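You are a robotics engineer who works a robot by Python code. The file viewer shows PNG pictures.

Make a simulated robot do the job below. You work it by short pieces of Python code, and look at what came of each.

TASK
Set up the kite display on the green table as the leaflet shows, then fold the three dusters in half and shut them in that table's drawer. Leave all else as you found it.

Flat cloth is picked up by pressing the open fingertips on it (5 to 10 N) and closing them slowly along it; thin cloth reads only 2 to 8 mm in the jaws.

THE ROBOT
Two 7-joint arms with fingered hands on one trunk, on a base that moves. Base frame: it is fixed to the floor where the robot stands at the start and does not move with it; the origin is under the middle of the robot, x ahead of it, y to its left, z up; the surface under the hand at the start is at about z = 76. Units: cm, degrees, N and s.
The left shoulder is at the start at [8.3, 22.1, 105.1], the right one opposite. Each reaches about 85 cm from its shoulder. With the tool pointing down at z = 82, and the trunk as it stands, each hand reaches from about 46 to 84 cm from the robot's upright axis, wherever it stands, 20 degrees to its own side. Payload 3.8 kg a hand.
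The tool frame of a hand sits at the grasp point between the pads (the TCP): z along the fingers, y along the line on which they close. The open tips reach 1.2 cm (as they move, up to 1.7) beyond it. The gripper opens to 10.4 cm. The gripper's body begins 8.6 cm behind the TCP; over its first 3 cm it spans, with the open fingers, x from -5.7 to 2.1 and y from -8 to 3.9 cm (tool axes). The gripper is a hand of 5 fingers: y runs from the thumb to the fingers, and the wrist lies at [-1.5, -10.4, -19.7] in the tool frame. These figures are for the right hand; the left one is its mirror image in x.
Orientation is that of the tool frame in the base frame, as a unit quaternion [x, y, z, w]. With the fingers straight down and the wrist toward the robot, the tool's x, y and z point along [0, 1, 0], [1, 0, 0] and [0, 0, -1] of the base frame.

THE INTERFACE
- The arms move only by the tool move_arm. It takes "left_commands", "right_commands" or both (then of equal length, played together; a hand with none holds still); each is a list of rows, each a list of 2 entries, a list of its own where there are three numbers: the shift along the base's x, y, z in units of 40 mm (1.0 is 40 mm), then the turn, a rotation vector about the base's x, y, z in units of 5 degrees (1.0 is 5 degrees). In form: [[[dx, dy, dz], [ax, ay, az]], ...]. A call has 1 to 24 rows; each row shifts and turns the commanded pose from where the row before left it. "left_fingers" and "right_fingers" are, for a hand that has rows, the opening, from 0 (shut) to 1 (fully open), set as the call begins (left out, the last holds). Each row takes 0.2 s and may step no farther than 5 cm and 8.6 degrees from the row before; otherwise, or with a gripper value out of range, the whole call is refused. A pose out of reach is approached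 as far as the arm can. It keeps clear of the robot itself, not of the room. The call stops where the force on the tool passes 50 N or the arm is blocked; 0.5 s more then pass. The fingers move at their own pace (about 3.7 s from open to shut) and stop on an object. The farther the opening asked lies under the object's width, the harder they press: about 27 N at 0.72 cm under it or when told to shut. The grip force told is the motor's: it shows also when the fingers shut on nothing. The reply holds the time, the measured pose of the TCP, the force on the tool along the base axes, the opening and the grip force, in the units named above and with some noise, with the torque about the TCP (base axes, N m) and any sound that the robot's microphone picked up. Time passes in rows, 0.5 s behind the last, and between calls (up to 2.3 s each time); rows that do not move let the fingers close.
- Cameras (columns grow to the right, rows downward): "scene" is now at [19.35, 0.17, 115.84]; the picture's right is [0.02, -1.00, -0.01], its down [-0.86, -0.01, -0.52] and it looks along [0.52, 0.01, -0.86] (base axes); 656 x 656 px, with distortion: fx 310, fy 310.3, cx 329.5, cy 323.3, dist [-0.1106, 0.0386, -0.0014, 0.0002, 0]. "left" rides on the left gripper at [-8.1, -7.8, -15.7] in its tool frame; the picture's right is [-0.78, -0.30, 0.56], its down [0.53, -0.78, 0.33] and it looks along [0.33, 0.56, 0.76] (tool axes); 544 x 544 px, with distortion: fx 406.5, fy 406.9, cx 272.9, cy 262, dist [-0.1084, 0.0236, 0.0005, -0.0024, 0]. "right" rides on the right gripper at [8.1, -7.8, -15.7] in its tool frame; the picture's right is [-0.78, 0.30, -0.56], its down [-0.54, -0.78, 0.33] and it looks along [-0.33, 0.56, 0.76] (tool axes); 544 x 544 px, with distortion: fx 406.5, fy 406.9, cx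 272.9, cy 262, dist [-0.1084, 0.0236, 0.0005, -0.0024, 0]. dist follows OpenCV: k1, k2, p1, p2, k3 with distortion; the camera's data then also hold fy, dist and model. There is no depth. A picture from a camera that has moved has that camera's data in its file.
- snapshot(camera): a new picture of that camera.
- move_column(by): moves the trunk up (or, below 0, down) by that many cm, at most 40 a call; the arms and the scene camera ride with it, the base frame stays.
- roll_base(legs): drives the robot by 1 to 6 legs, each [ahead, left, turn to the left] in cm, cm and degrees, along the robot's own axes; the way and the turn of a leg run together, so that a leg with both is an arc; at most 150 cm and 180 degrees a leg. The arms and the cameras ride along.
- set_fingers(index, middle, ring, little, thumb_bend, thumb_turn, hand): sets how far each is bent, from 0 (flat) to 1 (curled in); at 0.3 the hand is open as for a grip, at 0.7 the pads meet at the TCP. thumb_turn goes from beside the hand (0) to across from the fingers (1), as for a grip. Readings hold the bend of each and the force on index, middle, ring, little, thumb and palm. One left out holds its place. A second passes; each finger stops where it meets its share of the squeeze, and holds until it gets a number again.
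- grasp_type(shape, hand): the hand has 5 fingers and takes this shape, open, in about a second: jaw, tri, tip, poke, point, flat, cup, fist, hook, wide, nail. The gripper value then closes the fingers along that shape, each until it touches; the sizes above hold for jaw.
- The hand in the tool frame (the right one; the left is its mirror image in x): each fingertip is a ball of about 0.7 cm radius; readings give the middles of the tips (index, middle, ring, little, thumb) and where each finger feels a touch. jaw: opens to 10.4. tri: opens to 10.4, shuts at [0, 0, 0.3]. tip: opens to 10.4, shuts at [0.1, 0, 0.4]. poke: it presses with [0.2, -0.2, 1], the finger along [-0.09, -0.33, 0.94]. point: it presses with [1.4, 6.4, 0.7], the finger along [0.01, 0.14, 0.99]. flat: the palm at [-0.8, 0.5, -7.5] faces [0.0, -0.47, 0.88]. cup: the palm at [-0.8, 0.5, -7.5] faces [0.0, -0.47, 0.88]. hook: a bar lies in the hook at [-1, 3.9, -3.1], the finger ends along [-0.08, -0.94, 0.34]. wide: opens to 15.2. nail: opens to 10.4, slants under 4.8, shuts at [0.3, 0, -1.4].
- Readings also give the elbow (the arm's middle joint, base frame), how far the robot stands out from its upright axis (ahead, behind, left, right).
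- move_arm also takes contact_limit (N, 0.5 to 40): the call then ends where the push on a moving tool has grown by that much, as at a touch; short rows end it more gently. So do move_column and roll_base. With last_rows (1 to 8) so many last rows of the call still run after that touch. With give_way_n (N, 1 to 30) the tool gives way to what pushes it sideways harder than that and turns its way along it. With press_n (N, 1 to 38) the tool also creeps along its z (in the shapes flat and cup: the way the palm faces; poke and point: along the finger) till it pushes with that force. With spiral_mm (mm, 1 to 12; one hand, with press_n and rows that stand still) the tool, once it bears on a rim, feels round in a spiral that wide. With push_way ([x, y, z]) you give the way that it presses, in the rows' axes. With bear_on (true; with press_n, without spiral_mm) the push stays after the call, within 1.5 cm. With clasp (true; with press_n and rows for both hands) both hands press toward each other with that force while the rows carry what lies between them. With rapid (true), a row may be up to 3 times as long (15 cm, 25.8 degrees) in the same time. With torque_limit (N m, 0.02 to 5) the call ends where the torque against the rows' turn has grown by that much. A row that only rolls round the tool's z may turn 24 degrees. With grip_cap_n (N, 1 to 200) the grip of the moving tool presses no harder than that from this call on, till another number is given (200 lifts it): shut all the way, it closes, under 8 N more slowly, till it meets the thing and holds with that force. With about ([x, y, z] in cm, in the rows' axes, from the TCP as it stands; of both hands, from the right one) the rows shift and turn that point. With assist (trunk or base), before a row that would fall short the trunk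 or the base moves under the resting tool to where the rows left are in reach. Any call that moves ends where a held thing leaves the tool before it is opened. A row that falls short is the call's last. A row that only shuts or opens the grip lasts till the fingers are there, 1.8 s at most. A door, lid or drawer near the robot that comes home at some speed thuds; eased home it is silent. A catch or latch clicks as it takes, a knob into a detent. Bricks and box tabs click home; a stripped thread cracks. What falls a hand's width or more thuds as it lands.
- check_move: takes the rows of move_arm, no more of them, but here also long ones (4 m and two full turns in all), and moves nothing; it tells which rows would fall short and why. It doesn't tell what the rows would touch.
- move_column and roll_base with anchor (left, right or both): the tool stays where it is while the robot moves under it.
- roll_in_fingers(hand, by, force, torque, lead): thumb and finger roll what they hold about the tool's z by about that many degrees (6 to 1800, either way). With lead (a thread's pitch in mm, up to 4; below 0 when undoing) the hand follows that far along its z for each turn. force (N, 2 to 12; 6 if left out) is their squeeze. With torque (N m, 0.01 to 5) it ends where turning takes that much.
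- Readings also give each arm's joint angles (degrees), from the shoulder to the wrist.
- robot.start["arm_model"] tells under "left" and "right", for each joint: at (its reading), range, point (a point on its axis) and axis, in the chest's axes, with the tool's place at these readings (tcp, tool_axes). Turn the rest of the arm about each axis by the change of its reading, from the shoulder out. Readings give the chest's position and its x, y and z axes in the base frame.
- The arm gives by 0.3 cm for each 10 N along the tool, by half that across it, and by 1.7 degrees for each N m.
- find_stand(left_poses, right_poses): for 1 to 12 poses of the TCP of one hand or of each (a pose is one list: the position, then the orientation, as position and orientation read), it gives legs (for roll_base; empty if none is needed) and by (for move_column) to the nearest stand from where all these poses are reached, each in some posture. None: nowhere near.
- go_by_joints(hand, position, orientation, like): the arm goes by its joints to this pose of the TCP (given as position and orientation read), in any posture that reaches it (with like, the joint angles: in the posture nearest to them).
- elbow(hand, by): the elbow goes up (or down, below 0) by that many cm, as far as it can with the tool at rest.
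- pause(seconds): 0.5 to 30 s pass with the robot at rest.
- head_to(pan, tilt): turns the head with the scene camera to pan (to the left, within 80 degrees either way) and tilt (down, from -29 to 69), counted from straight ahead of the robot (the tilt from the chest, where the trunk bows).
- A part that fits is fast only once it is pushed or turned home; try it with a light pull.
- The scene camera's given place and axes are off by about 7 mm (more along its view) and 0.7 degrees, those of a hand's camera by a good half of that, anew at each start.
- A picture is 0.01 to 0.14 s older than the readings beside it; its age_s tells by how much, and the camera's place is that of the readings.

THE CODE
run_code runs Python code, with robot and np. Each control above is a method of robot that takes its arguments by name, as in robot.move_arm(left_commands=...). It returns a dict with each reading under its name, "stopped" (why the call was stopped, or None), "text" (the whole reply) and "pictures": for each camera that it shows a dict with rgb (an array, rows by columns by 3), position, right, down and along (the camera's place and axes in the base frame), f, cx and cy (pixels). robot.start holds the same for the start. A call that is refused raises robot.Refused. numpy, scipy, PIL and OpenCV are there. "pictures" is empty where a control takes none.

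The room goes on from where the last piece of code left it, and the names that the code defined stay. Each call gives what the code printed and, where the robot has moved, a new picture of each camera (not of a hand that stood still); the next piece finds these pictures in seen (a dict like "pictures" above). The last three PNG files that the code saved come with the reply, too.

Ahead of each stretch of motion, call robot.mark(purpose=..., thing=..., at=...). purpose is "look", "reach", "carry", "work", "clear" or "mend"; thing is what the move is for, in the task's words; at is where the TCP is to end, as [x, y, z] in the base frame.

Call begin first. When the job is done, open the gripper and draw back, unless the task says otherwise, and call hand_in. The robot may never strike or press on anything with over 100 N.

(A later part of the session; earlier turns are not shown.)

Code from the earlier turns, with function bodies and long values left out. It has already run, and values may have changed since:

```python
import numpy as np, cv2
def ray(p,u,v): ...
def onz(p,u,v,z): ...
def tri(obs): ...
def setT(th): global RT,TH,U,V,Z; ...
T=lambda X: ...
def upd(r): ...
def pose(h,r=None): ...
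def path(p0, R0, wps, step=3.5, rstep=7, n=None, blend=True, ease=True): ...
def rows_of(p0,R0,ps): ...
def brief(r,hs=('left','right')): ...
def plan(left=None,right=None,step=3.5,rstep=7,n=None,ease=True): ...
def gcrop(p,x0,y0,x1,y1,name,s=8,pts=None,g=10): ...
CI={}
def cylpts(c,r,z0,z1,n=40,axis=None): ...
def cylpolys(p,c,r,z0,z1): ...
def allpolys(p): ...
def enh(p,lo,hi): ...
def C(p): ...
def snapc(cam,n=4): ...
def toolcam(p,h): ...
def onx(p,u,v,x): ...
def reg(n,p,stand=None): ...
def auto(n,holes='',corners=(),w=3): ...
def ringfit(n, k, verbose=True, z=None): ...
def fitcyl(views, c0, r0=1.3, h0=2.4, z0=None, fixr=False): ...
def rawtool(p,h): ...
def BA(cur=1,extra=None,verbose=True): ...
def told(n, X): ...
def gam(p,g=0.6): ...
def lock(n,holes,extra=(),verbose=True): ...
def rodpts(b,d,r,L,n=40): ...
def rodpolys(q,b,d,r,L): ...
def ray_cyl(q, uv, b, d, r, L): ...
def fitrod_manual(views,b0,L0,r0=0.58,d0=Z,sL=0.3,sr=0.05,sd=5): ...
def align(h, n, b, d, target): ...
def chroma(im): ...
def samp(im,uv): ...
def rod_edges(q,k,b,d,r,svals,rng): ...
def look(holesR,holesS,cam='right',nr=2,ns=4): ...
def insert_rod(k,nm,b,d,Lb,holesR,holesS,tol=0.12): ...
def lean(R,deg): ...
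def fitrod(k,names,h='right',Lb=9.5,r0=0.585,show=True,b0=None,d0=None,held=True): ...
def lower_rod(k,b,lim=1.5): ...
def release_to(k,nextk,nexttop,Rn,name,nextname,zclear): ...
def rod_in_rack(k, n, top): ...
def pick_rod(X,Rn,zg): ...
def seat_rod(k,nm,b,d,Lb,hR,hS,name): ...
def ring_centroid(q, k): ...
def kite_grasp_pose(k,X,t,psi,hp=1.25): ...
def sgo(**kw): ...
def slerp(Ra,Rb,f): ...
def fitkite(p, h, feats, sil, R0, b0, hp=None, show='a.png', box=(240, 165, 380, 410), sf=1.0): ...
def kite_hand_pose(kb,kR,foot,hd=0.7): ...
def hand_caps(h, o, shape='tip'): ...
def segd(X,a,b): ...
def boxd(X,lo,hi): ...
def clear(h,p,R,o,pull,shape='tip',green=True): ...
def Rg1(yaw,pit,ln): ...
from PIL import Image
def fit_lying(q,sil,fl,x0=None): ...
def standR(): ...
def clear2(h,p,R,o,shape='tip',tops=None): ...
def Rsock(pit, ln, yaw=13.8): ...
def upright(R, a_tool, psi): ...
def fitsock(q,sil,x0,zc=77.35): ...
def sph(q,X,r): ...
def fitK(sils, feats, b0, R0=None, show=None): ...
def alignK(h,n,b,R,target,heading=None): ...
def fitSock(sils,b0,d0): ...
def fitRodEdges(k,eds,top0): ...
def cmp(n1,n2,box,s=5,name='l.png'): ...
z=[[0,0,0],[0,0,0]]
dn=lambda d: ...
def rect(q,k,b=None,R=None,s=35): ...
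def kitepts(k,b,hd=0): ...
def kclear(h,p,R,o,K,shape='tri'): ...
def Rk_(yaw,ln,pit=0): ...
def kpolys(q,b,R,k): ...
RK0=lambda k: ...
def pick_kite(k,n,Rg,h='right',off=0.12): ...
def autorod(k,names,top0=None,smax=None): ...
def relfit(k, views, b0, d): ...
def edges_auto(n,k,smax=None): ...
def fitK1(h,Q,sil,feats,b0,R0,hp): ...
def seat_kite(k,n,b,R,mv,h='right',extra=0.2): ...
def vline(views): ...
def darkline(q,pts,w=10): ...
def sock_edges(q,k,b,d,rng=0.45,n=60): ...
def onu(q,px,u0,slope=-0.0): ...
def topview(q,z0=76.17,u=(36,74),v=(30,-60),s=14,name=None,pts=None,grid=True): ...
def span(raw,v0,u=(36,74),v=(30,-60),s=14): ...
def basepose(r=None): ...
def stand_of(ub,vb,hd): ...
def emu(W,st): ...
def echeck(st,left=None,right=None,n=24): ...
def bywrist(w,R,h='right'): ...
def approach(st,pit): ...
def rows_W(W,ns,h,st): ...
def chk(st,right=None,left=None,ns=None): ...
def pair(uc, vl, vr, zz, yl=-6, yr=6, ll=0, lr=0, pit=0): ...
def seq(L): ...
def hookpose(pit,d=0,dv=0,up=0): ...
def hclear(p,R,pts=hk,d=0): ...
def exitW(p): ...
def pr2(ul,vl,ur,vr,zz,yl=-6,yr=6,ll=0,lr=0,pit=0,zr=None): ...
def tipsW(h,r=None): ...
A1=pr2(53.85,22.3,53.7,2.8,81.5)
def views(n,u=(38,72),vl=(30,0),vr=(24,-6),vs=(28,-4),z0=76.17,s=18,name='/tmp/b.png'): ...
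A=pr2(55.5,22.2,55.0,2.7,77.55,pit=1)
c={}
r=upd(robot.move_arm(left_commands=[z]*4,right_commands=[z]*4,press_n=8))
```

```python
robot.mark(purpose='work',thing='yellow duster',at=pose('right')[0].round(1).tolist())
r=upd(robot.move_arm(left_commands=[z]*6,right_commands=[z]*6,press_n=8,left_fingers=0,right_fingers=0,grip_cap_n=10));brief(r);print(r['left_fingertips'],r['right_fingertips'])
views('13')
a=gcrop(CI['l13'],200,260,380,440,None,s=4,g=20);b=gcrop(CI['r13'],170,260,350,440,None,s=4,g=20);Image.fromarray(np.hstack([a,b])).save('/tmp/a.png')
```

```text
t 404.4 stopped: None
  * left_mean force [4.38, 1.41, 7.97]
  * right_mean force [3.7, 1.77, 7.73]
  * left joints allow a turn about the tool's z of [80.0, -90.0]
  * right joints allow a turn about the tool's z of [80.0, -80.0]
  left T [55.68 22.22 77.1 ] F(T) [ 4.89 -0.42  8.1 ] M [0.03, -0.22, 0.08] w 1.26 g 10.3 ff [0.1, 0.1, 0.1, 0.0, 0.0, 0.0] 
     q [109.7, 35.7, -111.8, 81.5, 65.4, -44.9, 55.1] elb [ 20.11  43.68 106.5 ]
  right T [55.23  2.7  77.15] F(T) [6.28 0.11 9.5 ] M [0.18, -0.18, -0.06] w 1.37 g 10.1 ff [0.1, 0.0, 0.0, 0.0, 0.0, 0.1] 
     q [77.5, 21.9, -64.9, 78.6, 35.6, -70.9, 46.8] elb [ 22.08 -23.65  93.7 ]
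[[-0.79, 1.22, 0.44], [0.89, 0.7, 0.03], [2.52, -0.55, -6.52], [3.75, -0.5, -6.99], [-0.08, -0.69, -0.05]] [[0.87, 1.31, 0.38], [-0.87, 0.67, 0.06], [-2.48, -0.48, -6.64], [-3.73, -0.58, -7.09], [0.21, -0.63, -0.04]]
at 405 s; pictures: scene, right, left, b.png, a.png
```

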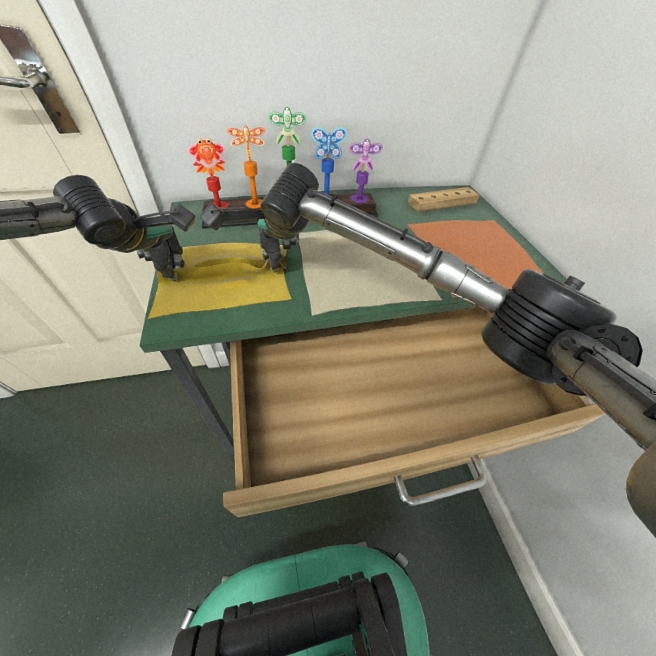

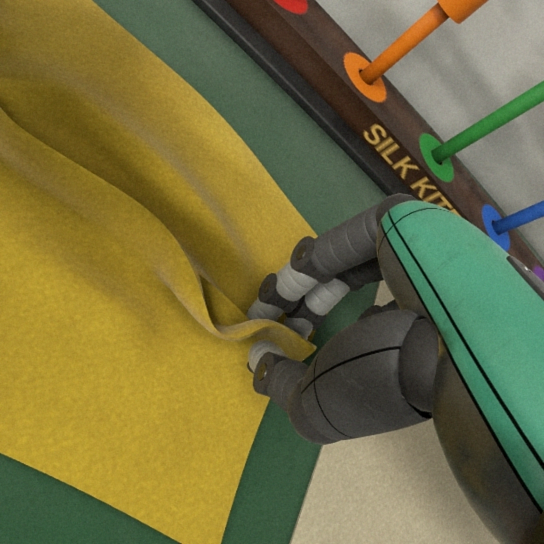

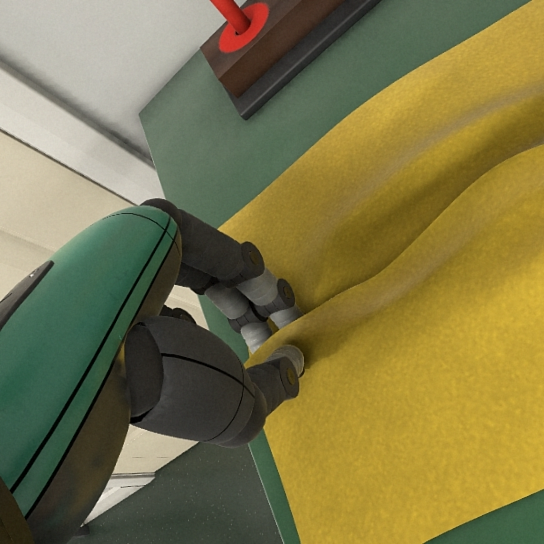

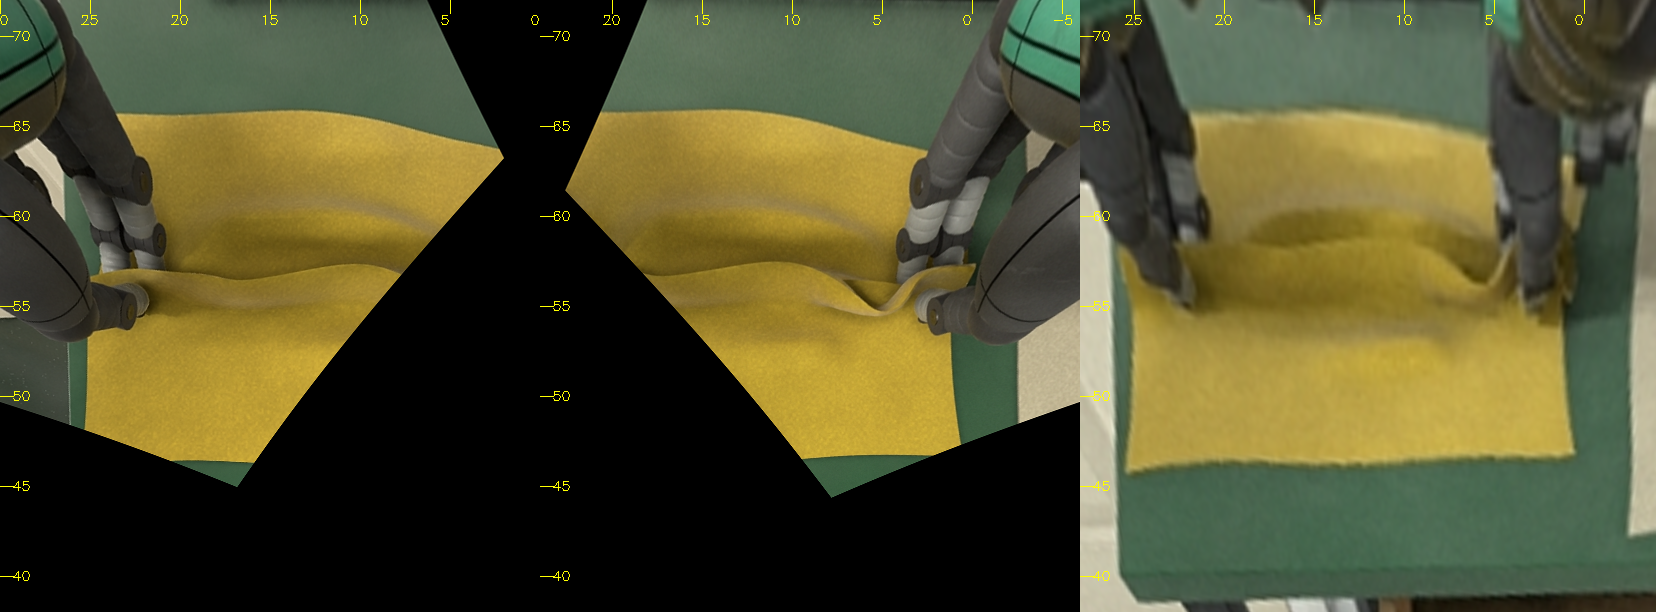

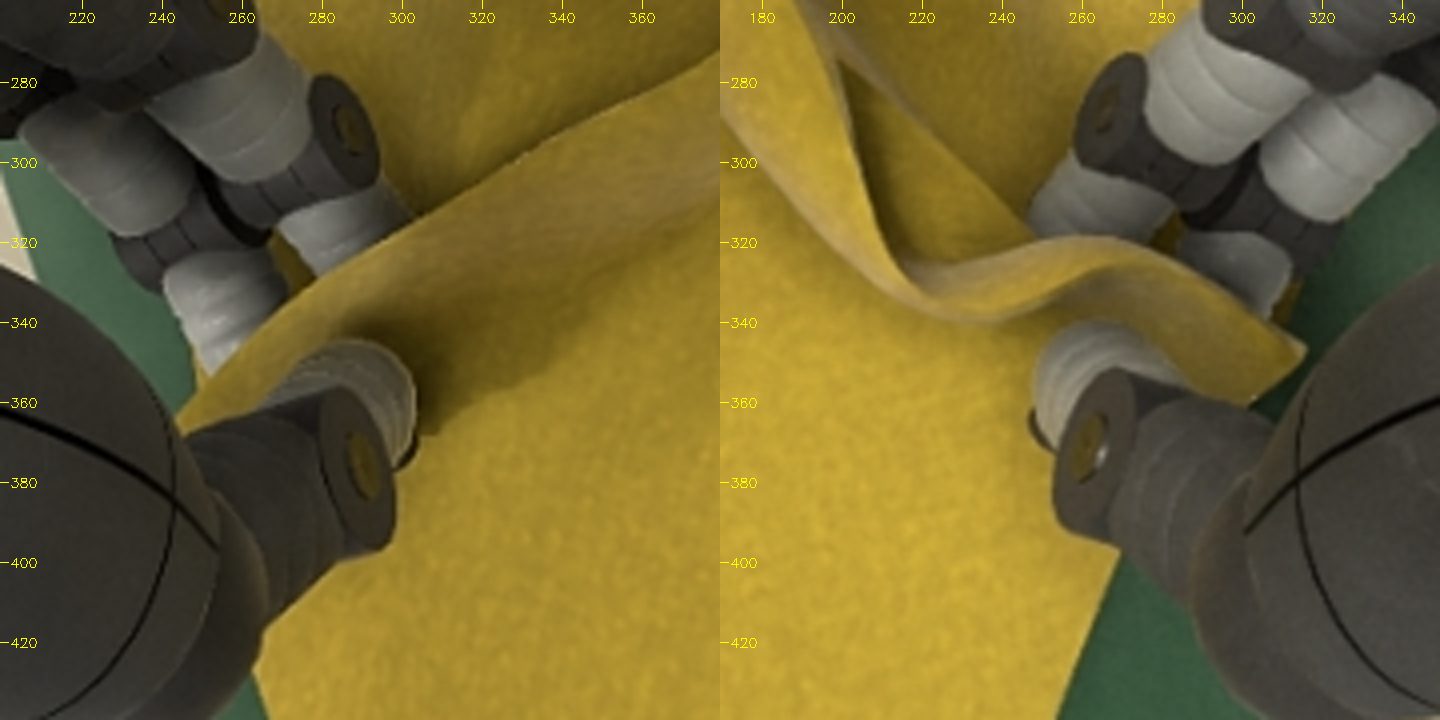

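```python
robot.mark(purpose='work',thing='yellow duster',at=(pose('right')[0]+Z*12.5).round(1).tolist())
def shiftrows(ds): return [[(np.array(d)/4).tolist(),[0,0,0]] for d in ds]
dz=[.35,.35,.3,.4,.8,1.3,1.8,2,2,2,1.3,.6]
rows=shiftrows([Z*d for d in dz])
r=upd(robot.move_arm(left_commands=rows,right_commands=rows));brief(r);print(r['left_fingertips'],r['right_fingertips'])
s=snapc('scene');reg('s14',s);reg('r14',snapc('right'));reg('l14',snapc('left'))
gcrop(s,100,120,340,360,'/tmp/a.png',s=4,g=20)
```

```text
t 407.6 stopped: None
  * left joints allow a turn about the tool's z of [80.0, -100.0]
  * right joints allow a turn about the tool's z of [80.0, -90.0]
  left T [55.4  22.23 89.74] F(T) [-0.5   0.09 -0.2 ] M [0.02, -0.09, 0.0] w 0.0 g 10.1 ff [0.0, 0.0, 0.1, 0.0, 0.1, 0.1] 
     q [120.1, 37.9, -105.2, 83.9, 76.6, -57.7, 46.1] elb [ 18.86  44.59 111.19]
  right T [55.04  2.63 89.67] F(T) [-0.32  0.02 -0.3 ] M [0.03, -0.04, -0.02] w 0.53 g 10.7 ff [0.0, 0.0, 0.1, 0.1, 0.0, 0.0] 
     q [88.4, 20.7, -59.4, 80.4, 43.4, -84.2, 42.8] elb [ 23.97 -23.2   98.9 ]
[[-0.86, 0.54, 0.58], [0.78, 0.39, 0.32], [2.52, -0.55, -6.52], [3.75, -0.5, -6.99], [-0.15, -0.94, 0.17]] [[0.83, 0.72, 0.42], [-0.92, 0.55, 0.33], [-2.48, -0.48, -6.64], [-3.73, -0.58, -7.09], [0.18, -0.84, 0.16]]
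at 409 s; pictures: scene, right, left, a.png
```

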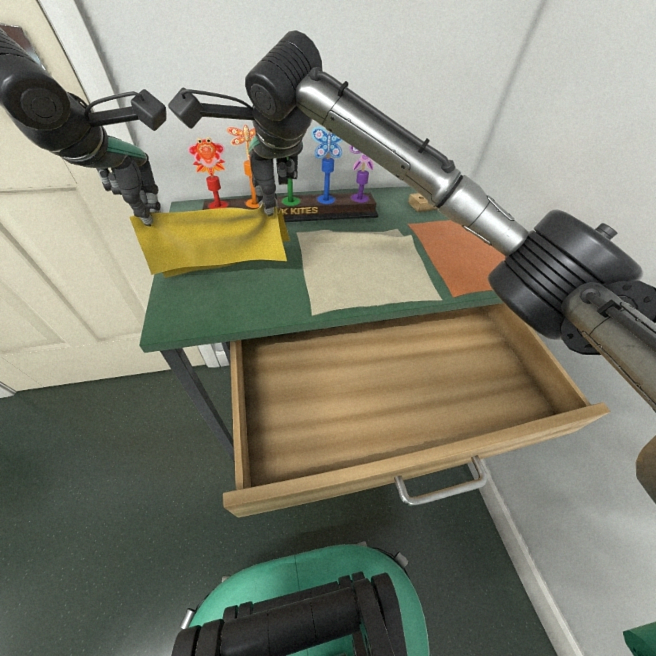

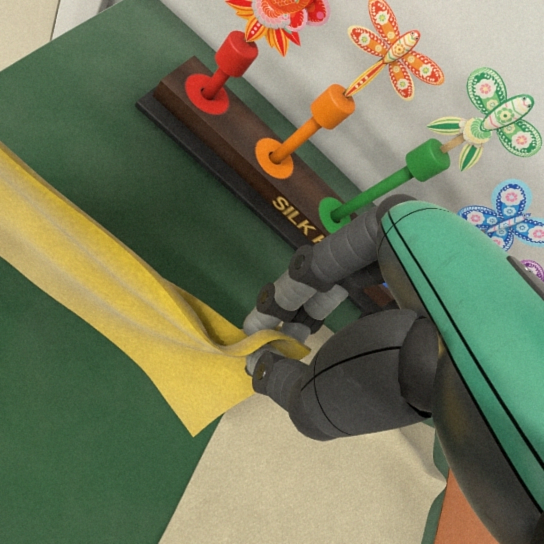

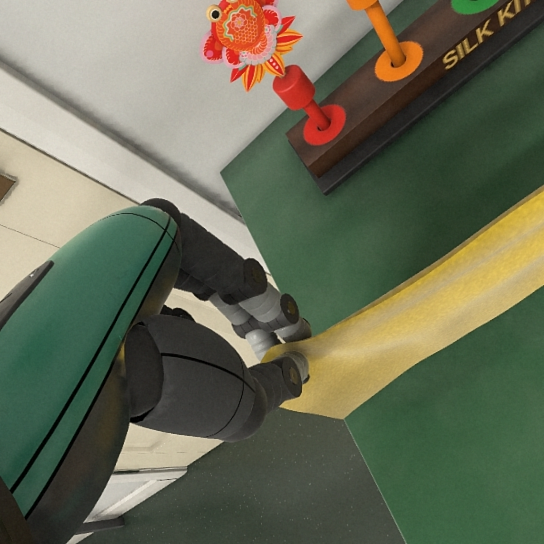

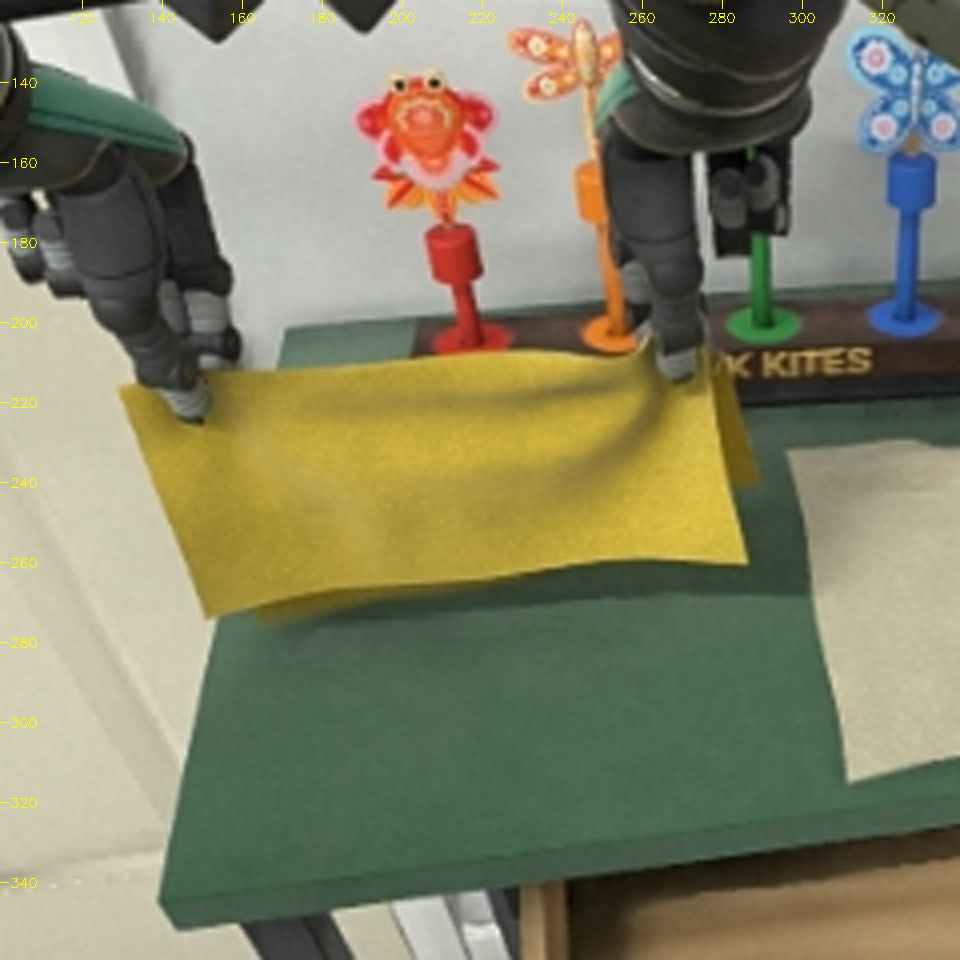

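```python
S,Lc,Rc_=CI['s14'],CI['l14'],CI['r14']
for nm,ob in dict(nearL=[(Lc,346,418),(S,151,273.5)],nearR=[(Rc_,194,436),(S,286,260)],crestR=[(Rc_,310,350),(S,276,207)]).items():
    X,res=tri(ob);print(nm,T(X).round(1),res.round(2))
def onu(q,a,b,u):
    o,d=ray(q,a,b);return T(o+d*(u-o@U)/(d@U))
for u in (55,56,57,58,60): print(u,'farL',onu(S,164,275.5,u).round(1),'farR',onu(S,289,240.5,u).round(1),'crestL',onu(S,129.5,216,u).round(1),'crestM',onu(S,210,209,u).round(1))
a=gcrop(Lc,200,260,380,440,None,s=4,g=20);b=gcrop(Rc_,170,260,350,440,None,s=4,g=20);Image.fromarray(np.hstack([a,b])).save('/tmp/a.png')
```

```text
nearL [53.6 24.9 79.3] [0.11 0.11]
nearR [51.5  0.7 81.1] [0.04 0.04]
crestR [55.8  1.2 89.6] [0.54 0.54]
55 farL [55.  23.5 77.5] farR [55.  -0.2 82.8] crestL [55.  24.8 90.1] crestM [55.  12.2 90.1]
56 farL [56.  24.  76.7] farR [56.  -0.3 82.1] crestL [56.  25.2 89.5] crestM [56.  12.4 89.5]
57 farL [57.  24.4 75.9] farR [57.  -0.4 81.4] crestL [57.  25.6 89. ] crestM [57.  12.6 89. ]
58 farL [58.  24.8 75. ] farR [58.  -0.5 80.7] crestL [58.  26.1 88.4] crestM [58.  12.7 88.4]
60 farL [60.  25.6 73.4] farR [60.  -0.6 79.3] crestL [60.  27.  87.3] crestM [60.  13.1 87.3]
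at 409 s; pictures: a.png
```

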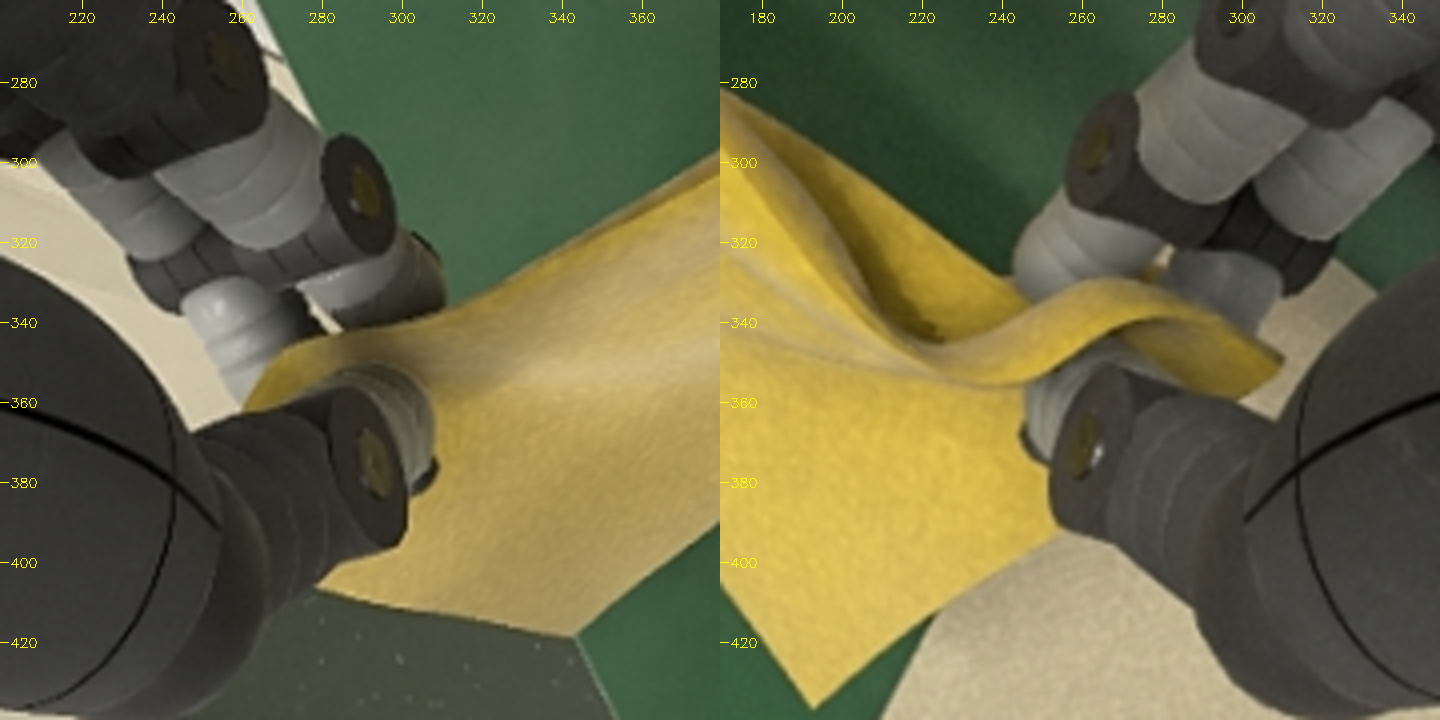

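```python
def py(u,zz,pit,vl=5.4,gap=19.6,du=0.3): return pr2(u+du/2-0.02*(vl+4),vl,u-du/2-0.02*(vl-gap+4),vl-gap,zz,pit=pit)
Lc1=[py(46,90,10,vl=12),py(40,87,20),py(38.7,79,20)]
Lc2=[py(37.5,75.5,20),py(34.5,74,20),py(30.5,70.5,20),py(28.7,68.9,20)]
c=plan(**seq(Lc1+Lc2),n=20);print(robot.check_move(**c)['text'][:300])
robot.mark(purpose='carry',thing='yellow duster',at=Lc2[-1][1][0].round(1).tolist())
r=sgo(**seq(Lc1),step=3.2)
reg('s15',snapc('scene'));reg('r15',snapc('right'));reg('l15',snapc('left'))
```

```text
every row is in reach
left fingertips at the last pose, as now bent (base frame): [[25.5, 14.9, 68.6], [24.9, 16.5, 68.7], [21.4, 17.2, 74.9], [20.9, 18.3, 75.3], [24.0, 15.1, 68.4]]
right fingertips at the last pose, as now bent (base frame): [[32.2, -1.6, 68.8], [32.8, -3.2, 68.8], [30.8, -6.2, 75
t 412.0 stopped: None
  * left joints allow a turn about the tool's z of [280.0, -80.0]
  * right joints allow a turn about the tool's z of [70.0, -30.0]
  left T [38.61  5.48 78.99] F(T) [-0.41  0.05  0.1 ] M [0.01, -0.04, 0.03] w 0.0 g 10.1 ff [0.1, 0.1, 0.0, 0.1, 0.0, 0.0] 
     q [112.7, 23.4, -117.1, 121.7, 25.0, -78.6, 111.5] elb [ 22.7   38.23 107.8 ]
  right T [ 38.65 -14.15  79.05] F(T) [-0.02  0.22  0.2 ] M [-0.02, 0.02, -0.02] w 0.53 g 10.3 ff [0.1, 0.1, 0.1, 0.0, 0.1, 0.0] 
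     q [47.7, 78.3, -55.2, 136.9, 13.7, -53.5, 72.8] elb [  3.03 -43.85  99.3 ]
at 413 s; pictures: scene, right, left
```

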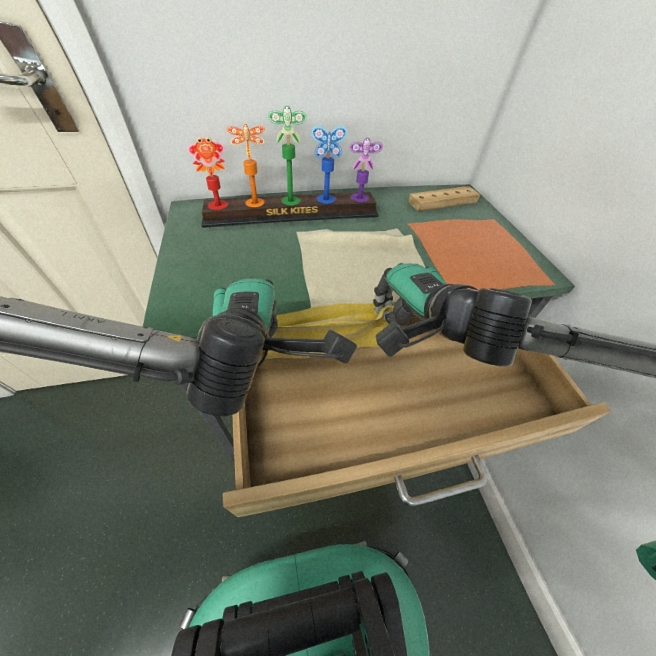

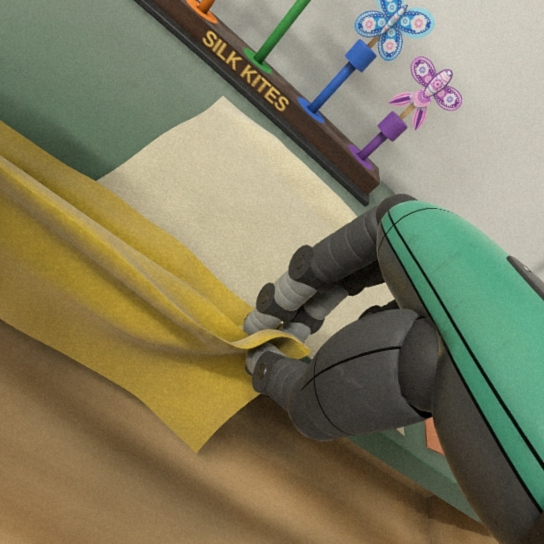

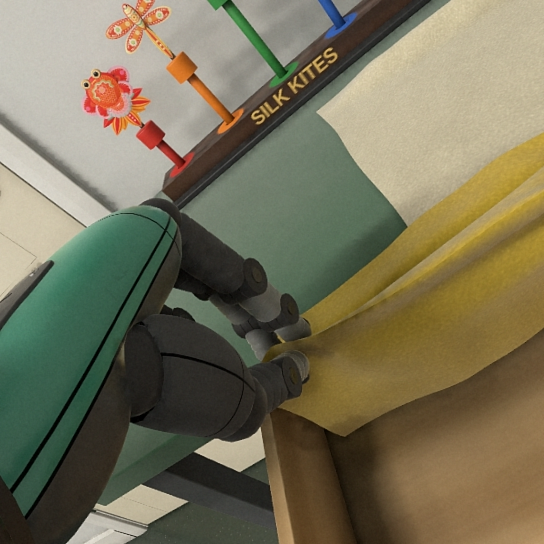

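```python
S,Lc,Rc_=CI['s15'],CI['l15'],CI['r15']
gcrop(S,230,270,430,380,'/tmp/a.png',s=6,g=20)
a=gcrop(Lc,250,110,544,460,None,s=2,g=20);b=gcrop(Rc_,0,110,330,460,None,s=2,g=20);Image.fromarray(np.hstack([a,b])).save('/tmp/b.png')
for nm,ob in dict(white_edge=[(Lc,407,225),(Rc_,97,180),(S,308.5,306.5)]).items():
    X,res=tri(ob);print(nm,T(X).round(1),res.round(2))
```

```text
white_edge [44.5 -2.4 75.8] [0.21 0.06 0.15]
at 413 s; pictures: a.png, b.png
```

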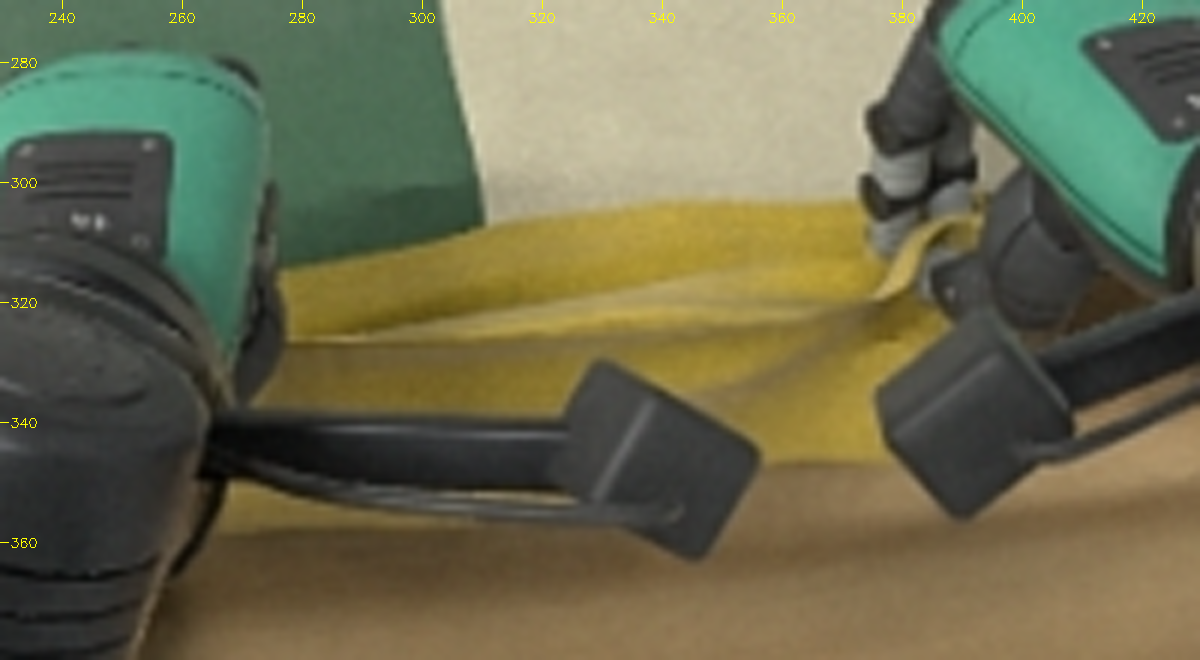

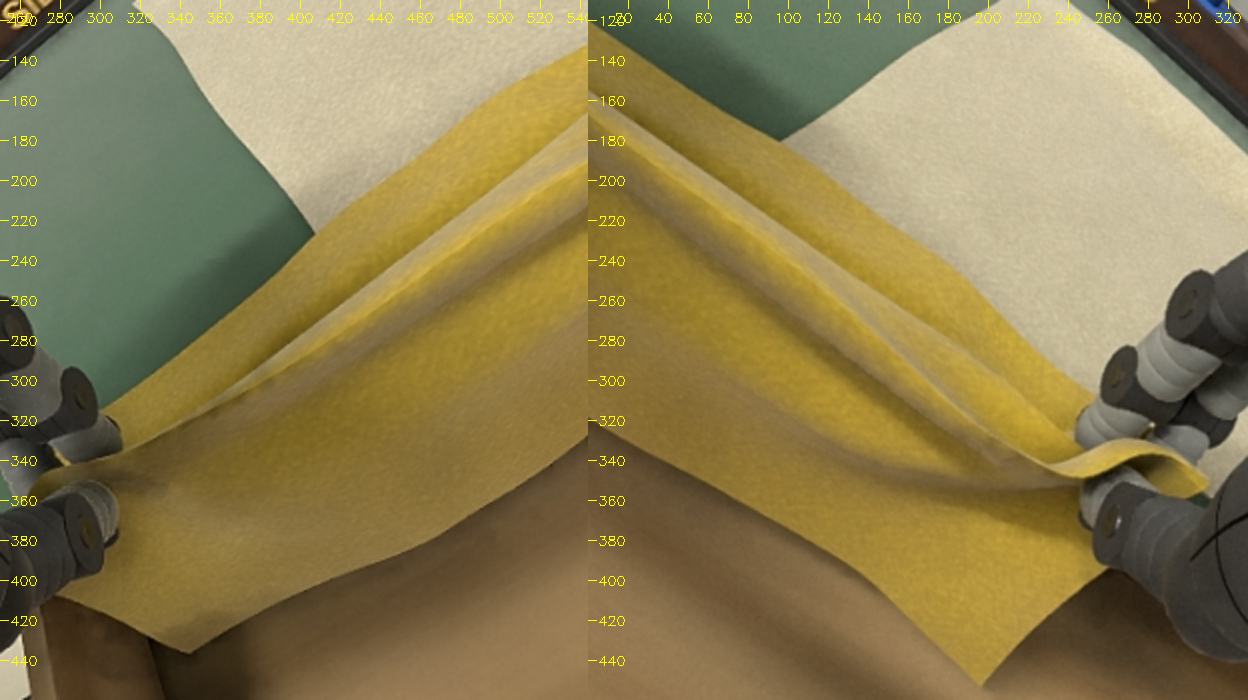

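```python
def onsphere(q,a,b,c,rad):
    o,d=ray(q,a,b);d=d/np.linalg.norm(d);bb=d@(c-o);return T(o+d*(bb+np.sqrt(max(0,bb**2-((c-o)@(c-o)-rad**2)))))
print(onsphere(Rc_,197,453,pose('right')[0],9.45).round(1),onsphere(Lc,345,436,pose('left')[0],10.9).round(1))
Lc2=[py(37.8,76.0,20),py(34,74.3,20),py(30.5,71,20),py(28.4,68.9,20)]
r=sgo(**seq(Lc2),n=11)
views('16',u=(16,48),vl=(14,-14),vr=(6,-22),vs=(14,-22),z0=66.6)
```

```text
[ 37.4 -16.2  69.9] [39.4  8.2 68.5]
t 415.7 stopped: None
  * left joints allow a turn about the tool's z of [360.0, -60.0]
  * right joints allow a turn about the tool's z of [80.0, -40.0]
  left T [28.37  5.42 68.88] F(T) [-0.48 -0.13  0.3 ] M [0.02, -0.01, 0.05] w 0.0 g 10.2 ff [0.0, 0.1, 0.1, 0.1, 0.0, 0.0] 
     q [98.2, 15.0, -128.7, 125.3, 8.5, -93.0, 125.6] elb [ 23.4   34.31 100.4 ]
  right T [ 28.45 -14.15  68.87] F(T) [0.11 0.28 0.1 ] M [-0.04, 0.03, -0.01] w 0.53 g 10.1 ff [0.0, 0.0, 0.0, 0.0, 0.0, 0.0] 
     q [27.4, 81.5, -65.7, 140.2, -24.3, -54.0, 96.3] elb [ -0.26 -44.28  98.9 ]
at 416 s; pictures: scene, right, left, b.png
```

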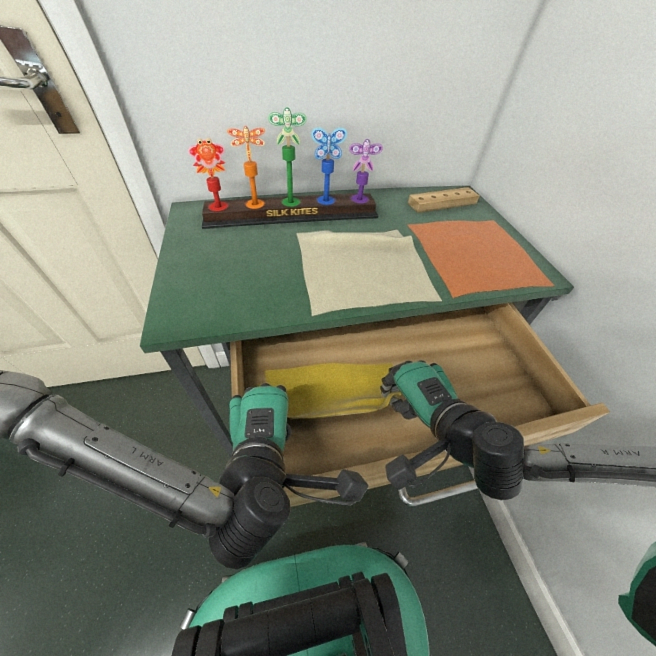

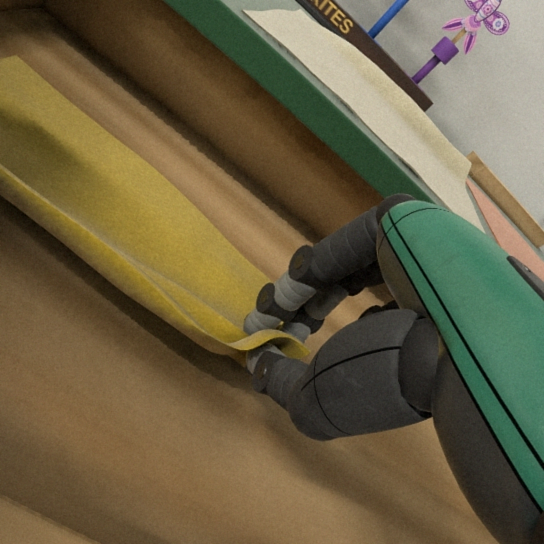

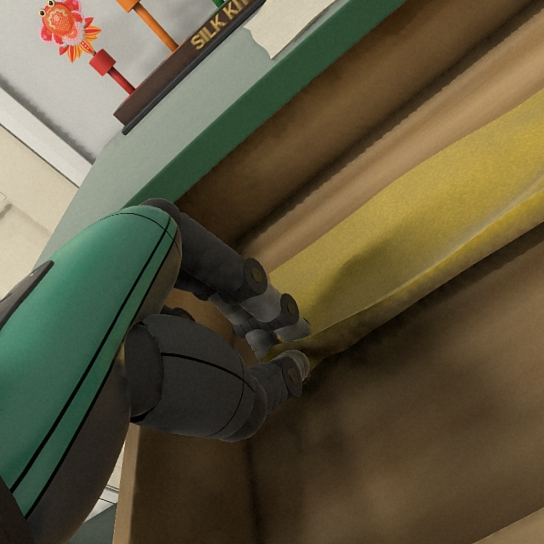

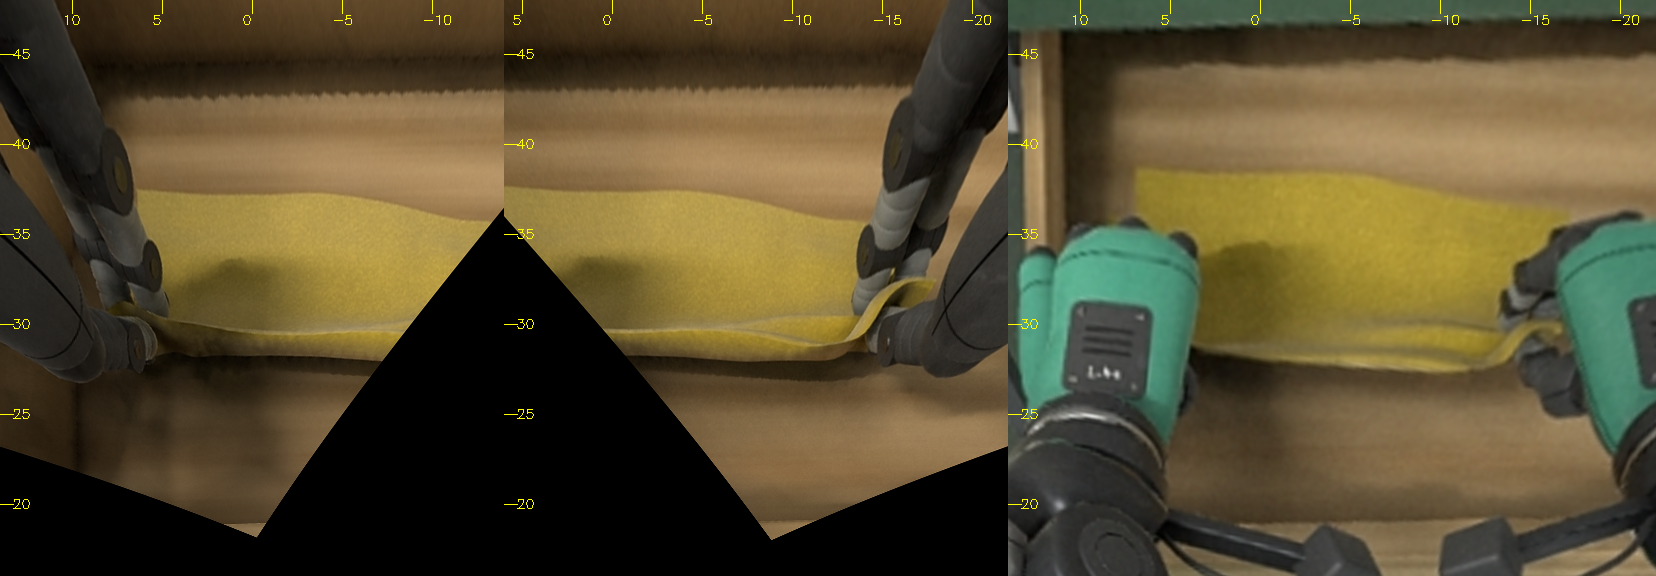

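```python
S,Lc,Rc_=CI['s16'],CI['l16'],CI['r16']
a=gcrop(S,250,345,430,430,'/tmp/a.png',s=7,g=10)
a=gcrop(Rc_,0,30,330,400,'/tmp/b.png',s=3,g=20)
X,res=tri([(S,265.7,369.6),(Rc_,15,56)]);print(T(X).round(2),res)
for z0 in (65.8,66.2,66.6,67): print(z0,T(onz(S,320,365.3,z0)).round(1),T(onz(Rc_,150,168,z0)).round(1),T(onz(Lc,420,162,z0)).round(1))
```

```text
[38.96  6.89 65.86] [0.23 0.23]
65.8 [38.5 -3.6 65.8] [38.3 -3.8 65.8] [38.4 -5.9 65.8]
66.2 [38.3 -3.5 66.2] [37.7 -3.9 66.2] [37.8 -5.8 66.2]
66.6 [38.  -3.4 66.6] [37.1 -4.  66.6] [37.2 -5.7 66.6]
67 [37.8 -3.4 67. ] [36.5 -4.1 67. ] [36.6 -5.6 67. ]
at 416 s; pictures: a.png, b.png
```

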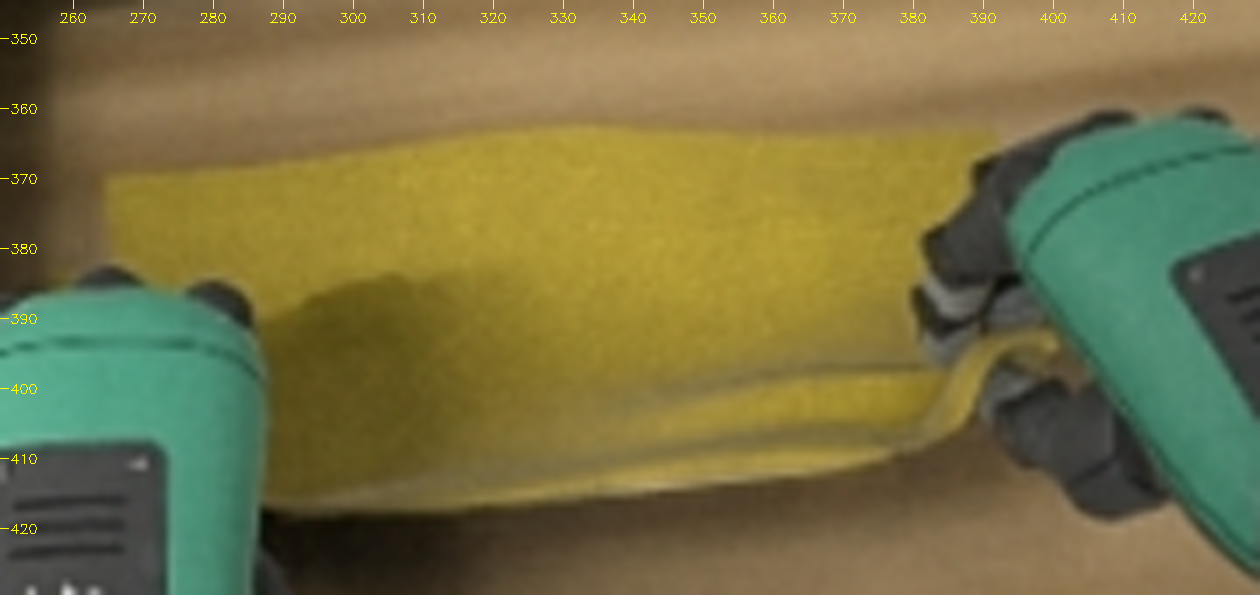

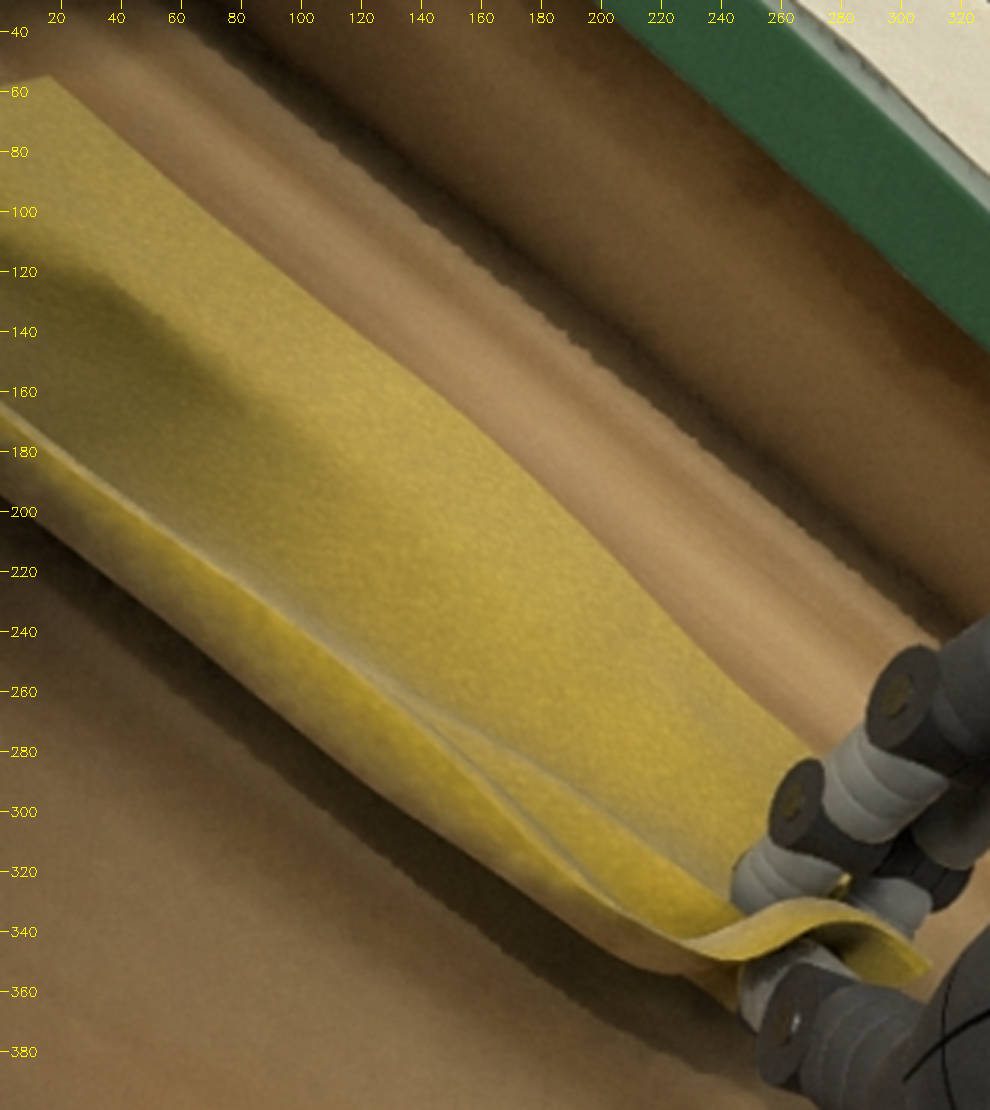

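```python
ZF=65.6
r=sgo(**seq([py(27.3,68.0,20)]),n=2,ease=False,contact_limit=5)
robot.mark(purpose='clear',thing='yellow duster',at=py(31,80,0)[1][0].round(1).tolist())
r=upd(robot.move_arm(left_commands=[z]*4,right_commands=[z]*4,left_fingers=0.4,right_fingers=0.4));brief(r)
views('17',u=(16,48),vl=(14,-14),vr=(6,-22),vs=(14,-22),z0=65.9)
```

```text
t 416.7 stopped: None
  * left joints allow a turn about the tool's z of [100.0, -60.0]
  * right joints allow a turn about the tool's z of [120.0, -40.0]
  left T [27.24  5.39 68.05] F(T) [-0.34  0.24  0.  ] M [-0.02, -0.06, -0.01] w 0.0 g 10.3 ff [0.1, 0.0, 0.0, 0.0, 0.0, 0.0] 
     q [96.4, 14.5, -129.6, 125.4, 6.9, -94.4, 126.8] elb [23.29 34.01 99.4 ]
  right T [ 27.41 -14.21  68.06] F(T) [-0.24  0.2   0.1 ] M [0.0, -0.02, -0.02] w 0.53 g 9.9 ff [0.1, 0.1, 0.0, 0.1, 0.0, 0.0] 
     q [25.3, 81.2, -66.9, 140.1, -28.6, -55.3, 98.6] elb [ -0.48 -44.31  98.62]
t 418.5 stopped: None
  * left_mean force [-0.43, 0.16, -0.02]
  * right_mean force [-0.17, -0.04, 0.07]
  * left joints allow a turn about the tool's z of [100.0, -60.0]
  * right joints allow a turn about the tool's z of [120.0, -40.0]
  left T [27.26  5.41 68.05] F(T) [-0.34  0.24 -0.1 ] M [-0.01, -0.06, 0.01] w 4.21 g 0.0 ff [0.0, 0.0, 0.1, 0.0, 0.1, 0.0] 
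     q [96.4, 14.5, -129.6, 125.4, 6.9, -94.4, 126.8] elb [23.33 34.1  99.41]
  right T [ 27.41 -14.23  68.02] F(T) [-0.22 -0.02  0.1 ] M [0.01, -0.01, 0.0] w 4.16 g 0.1 ff [0.0, 0.0, 0.0, 0.0, 0.1, 0.0] 
     q [25.3, 81.2, -66.9, 140.0, -28.6, -55.3, 98.6] elb [ -0.48 -44.31  98.62]
at 419 s; pictures: scene, right, left, b.png
```

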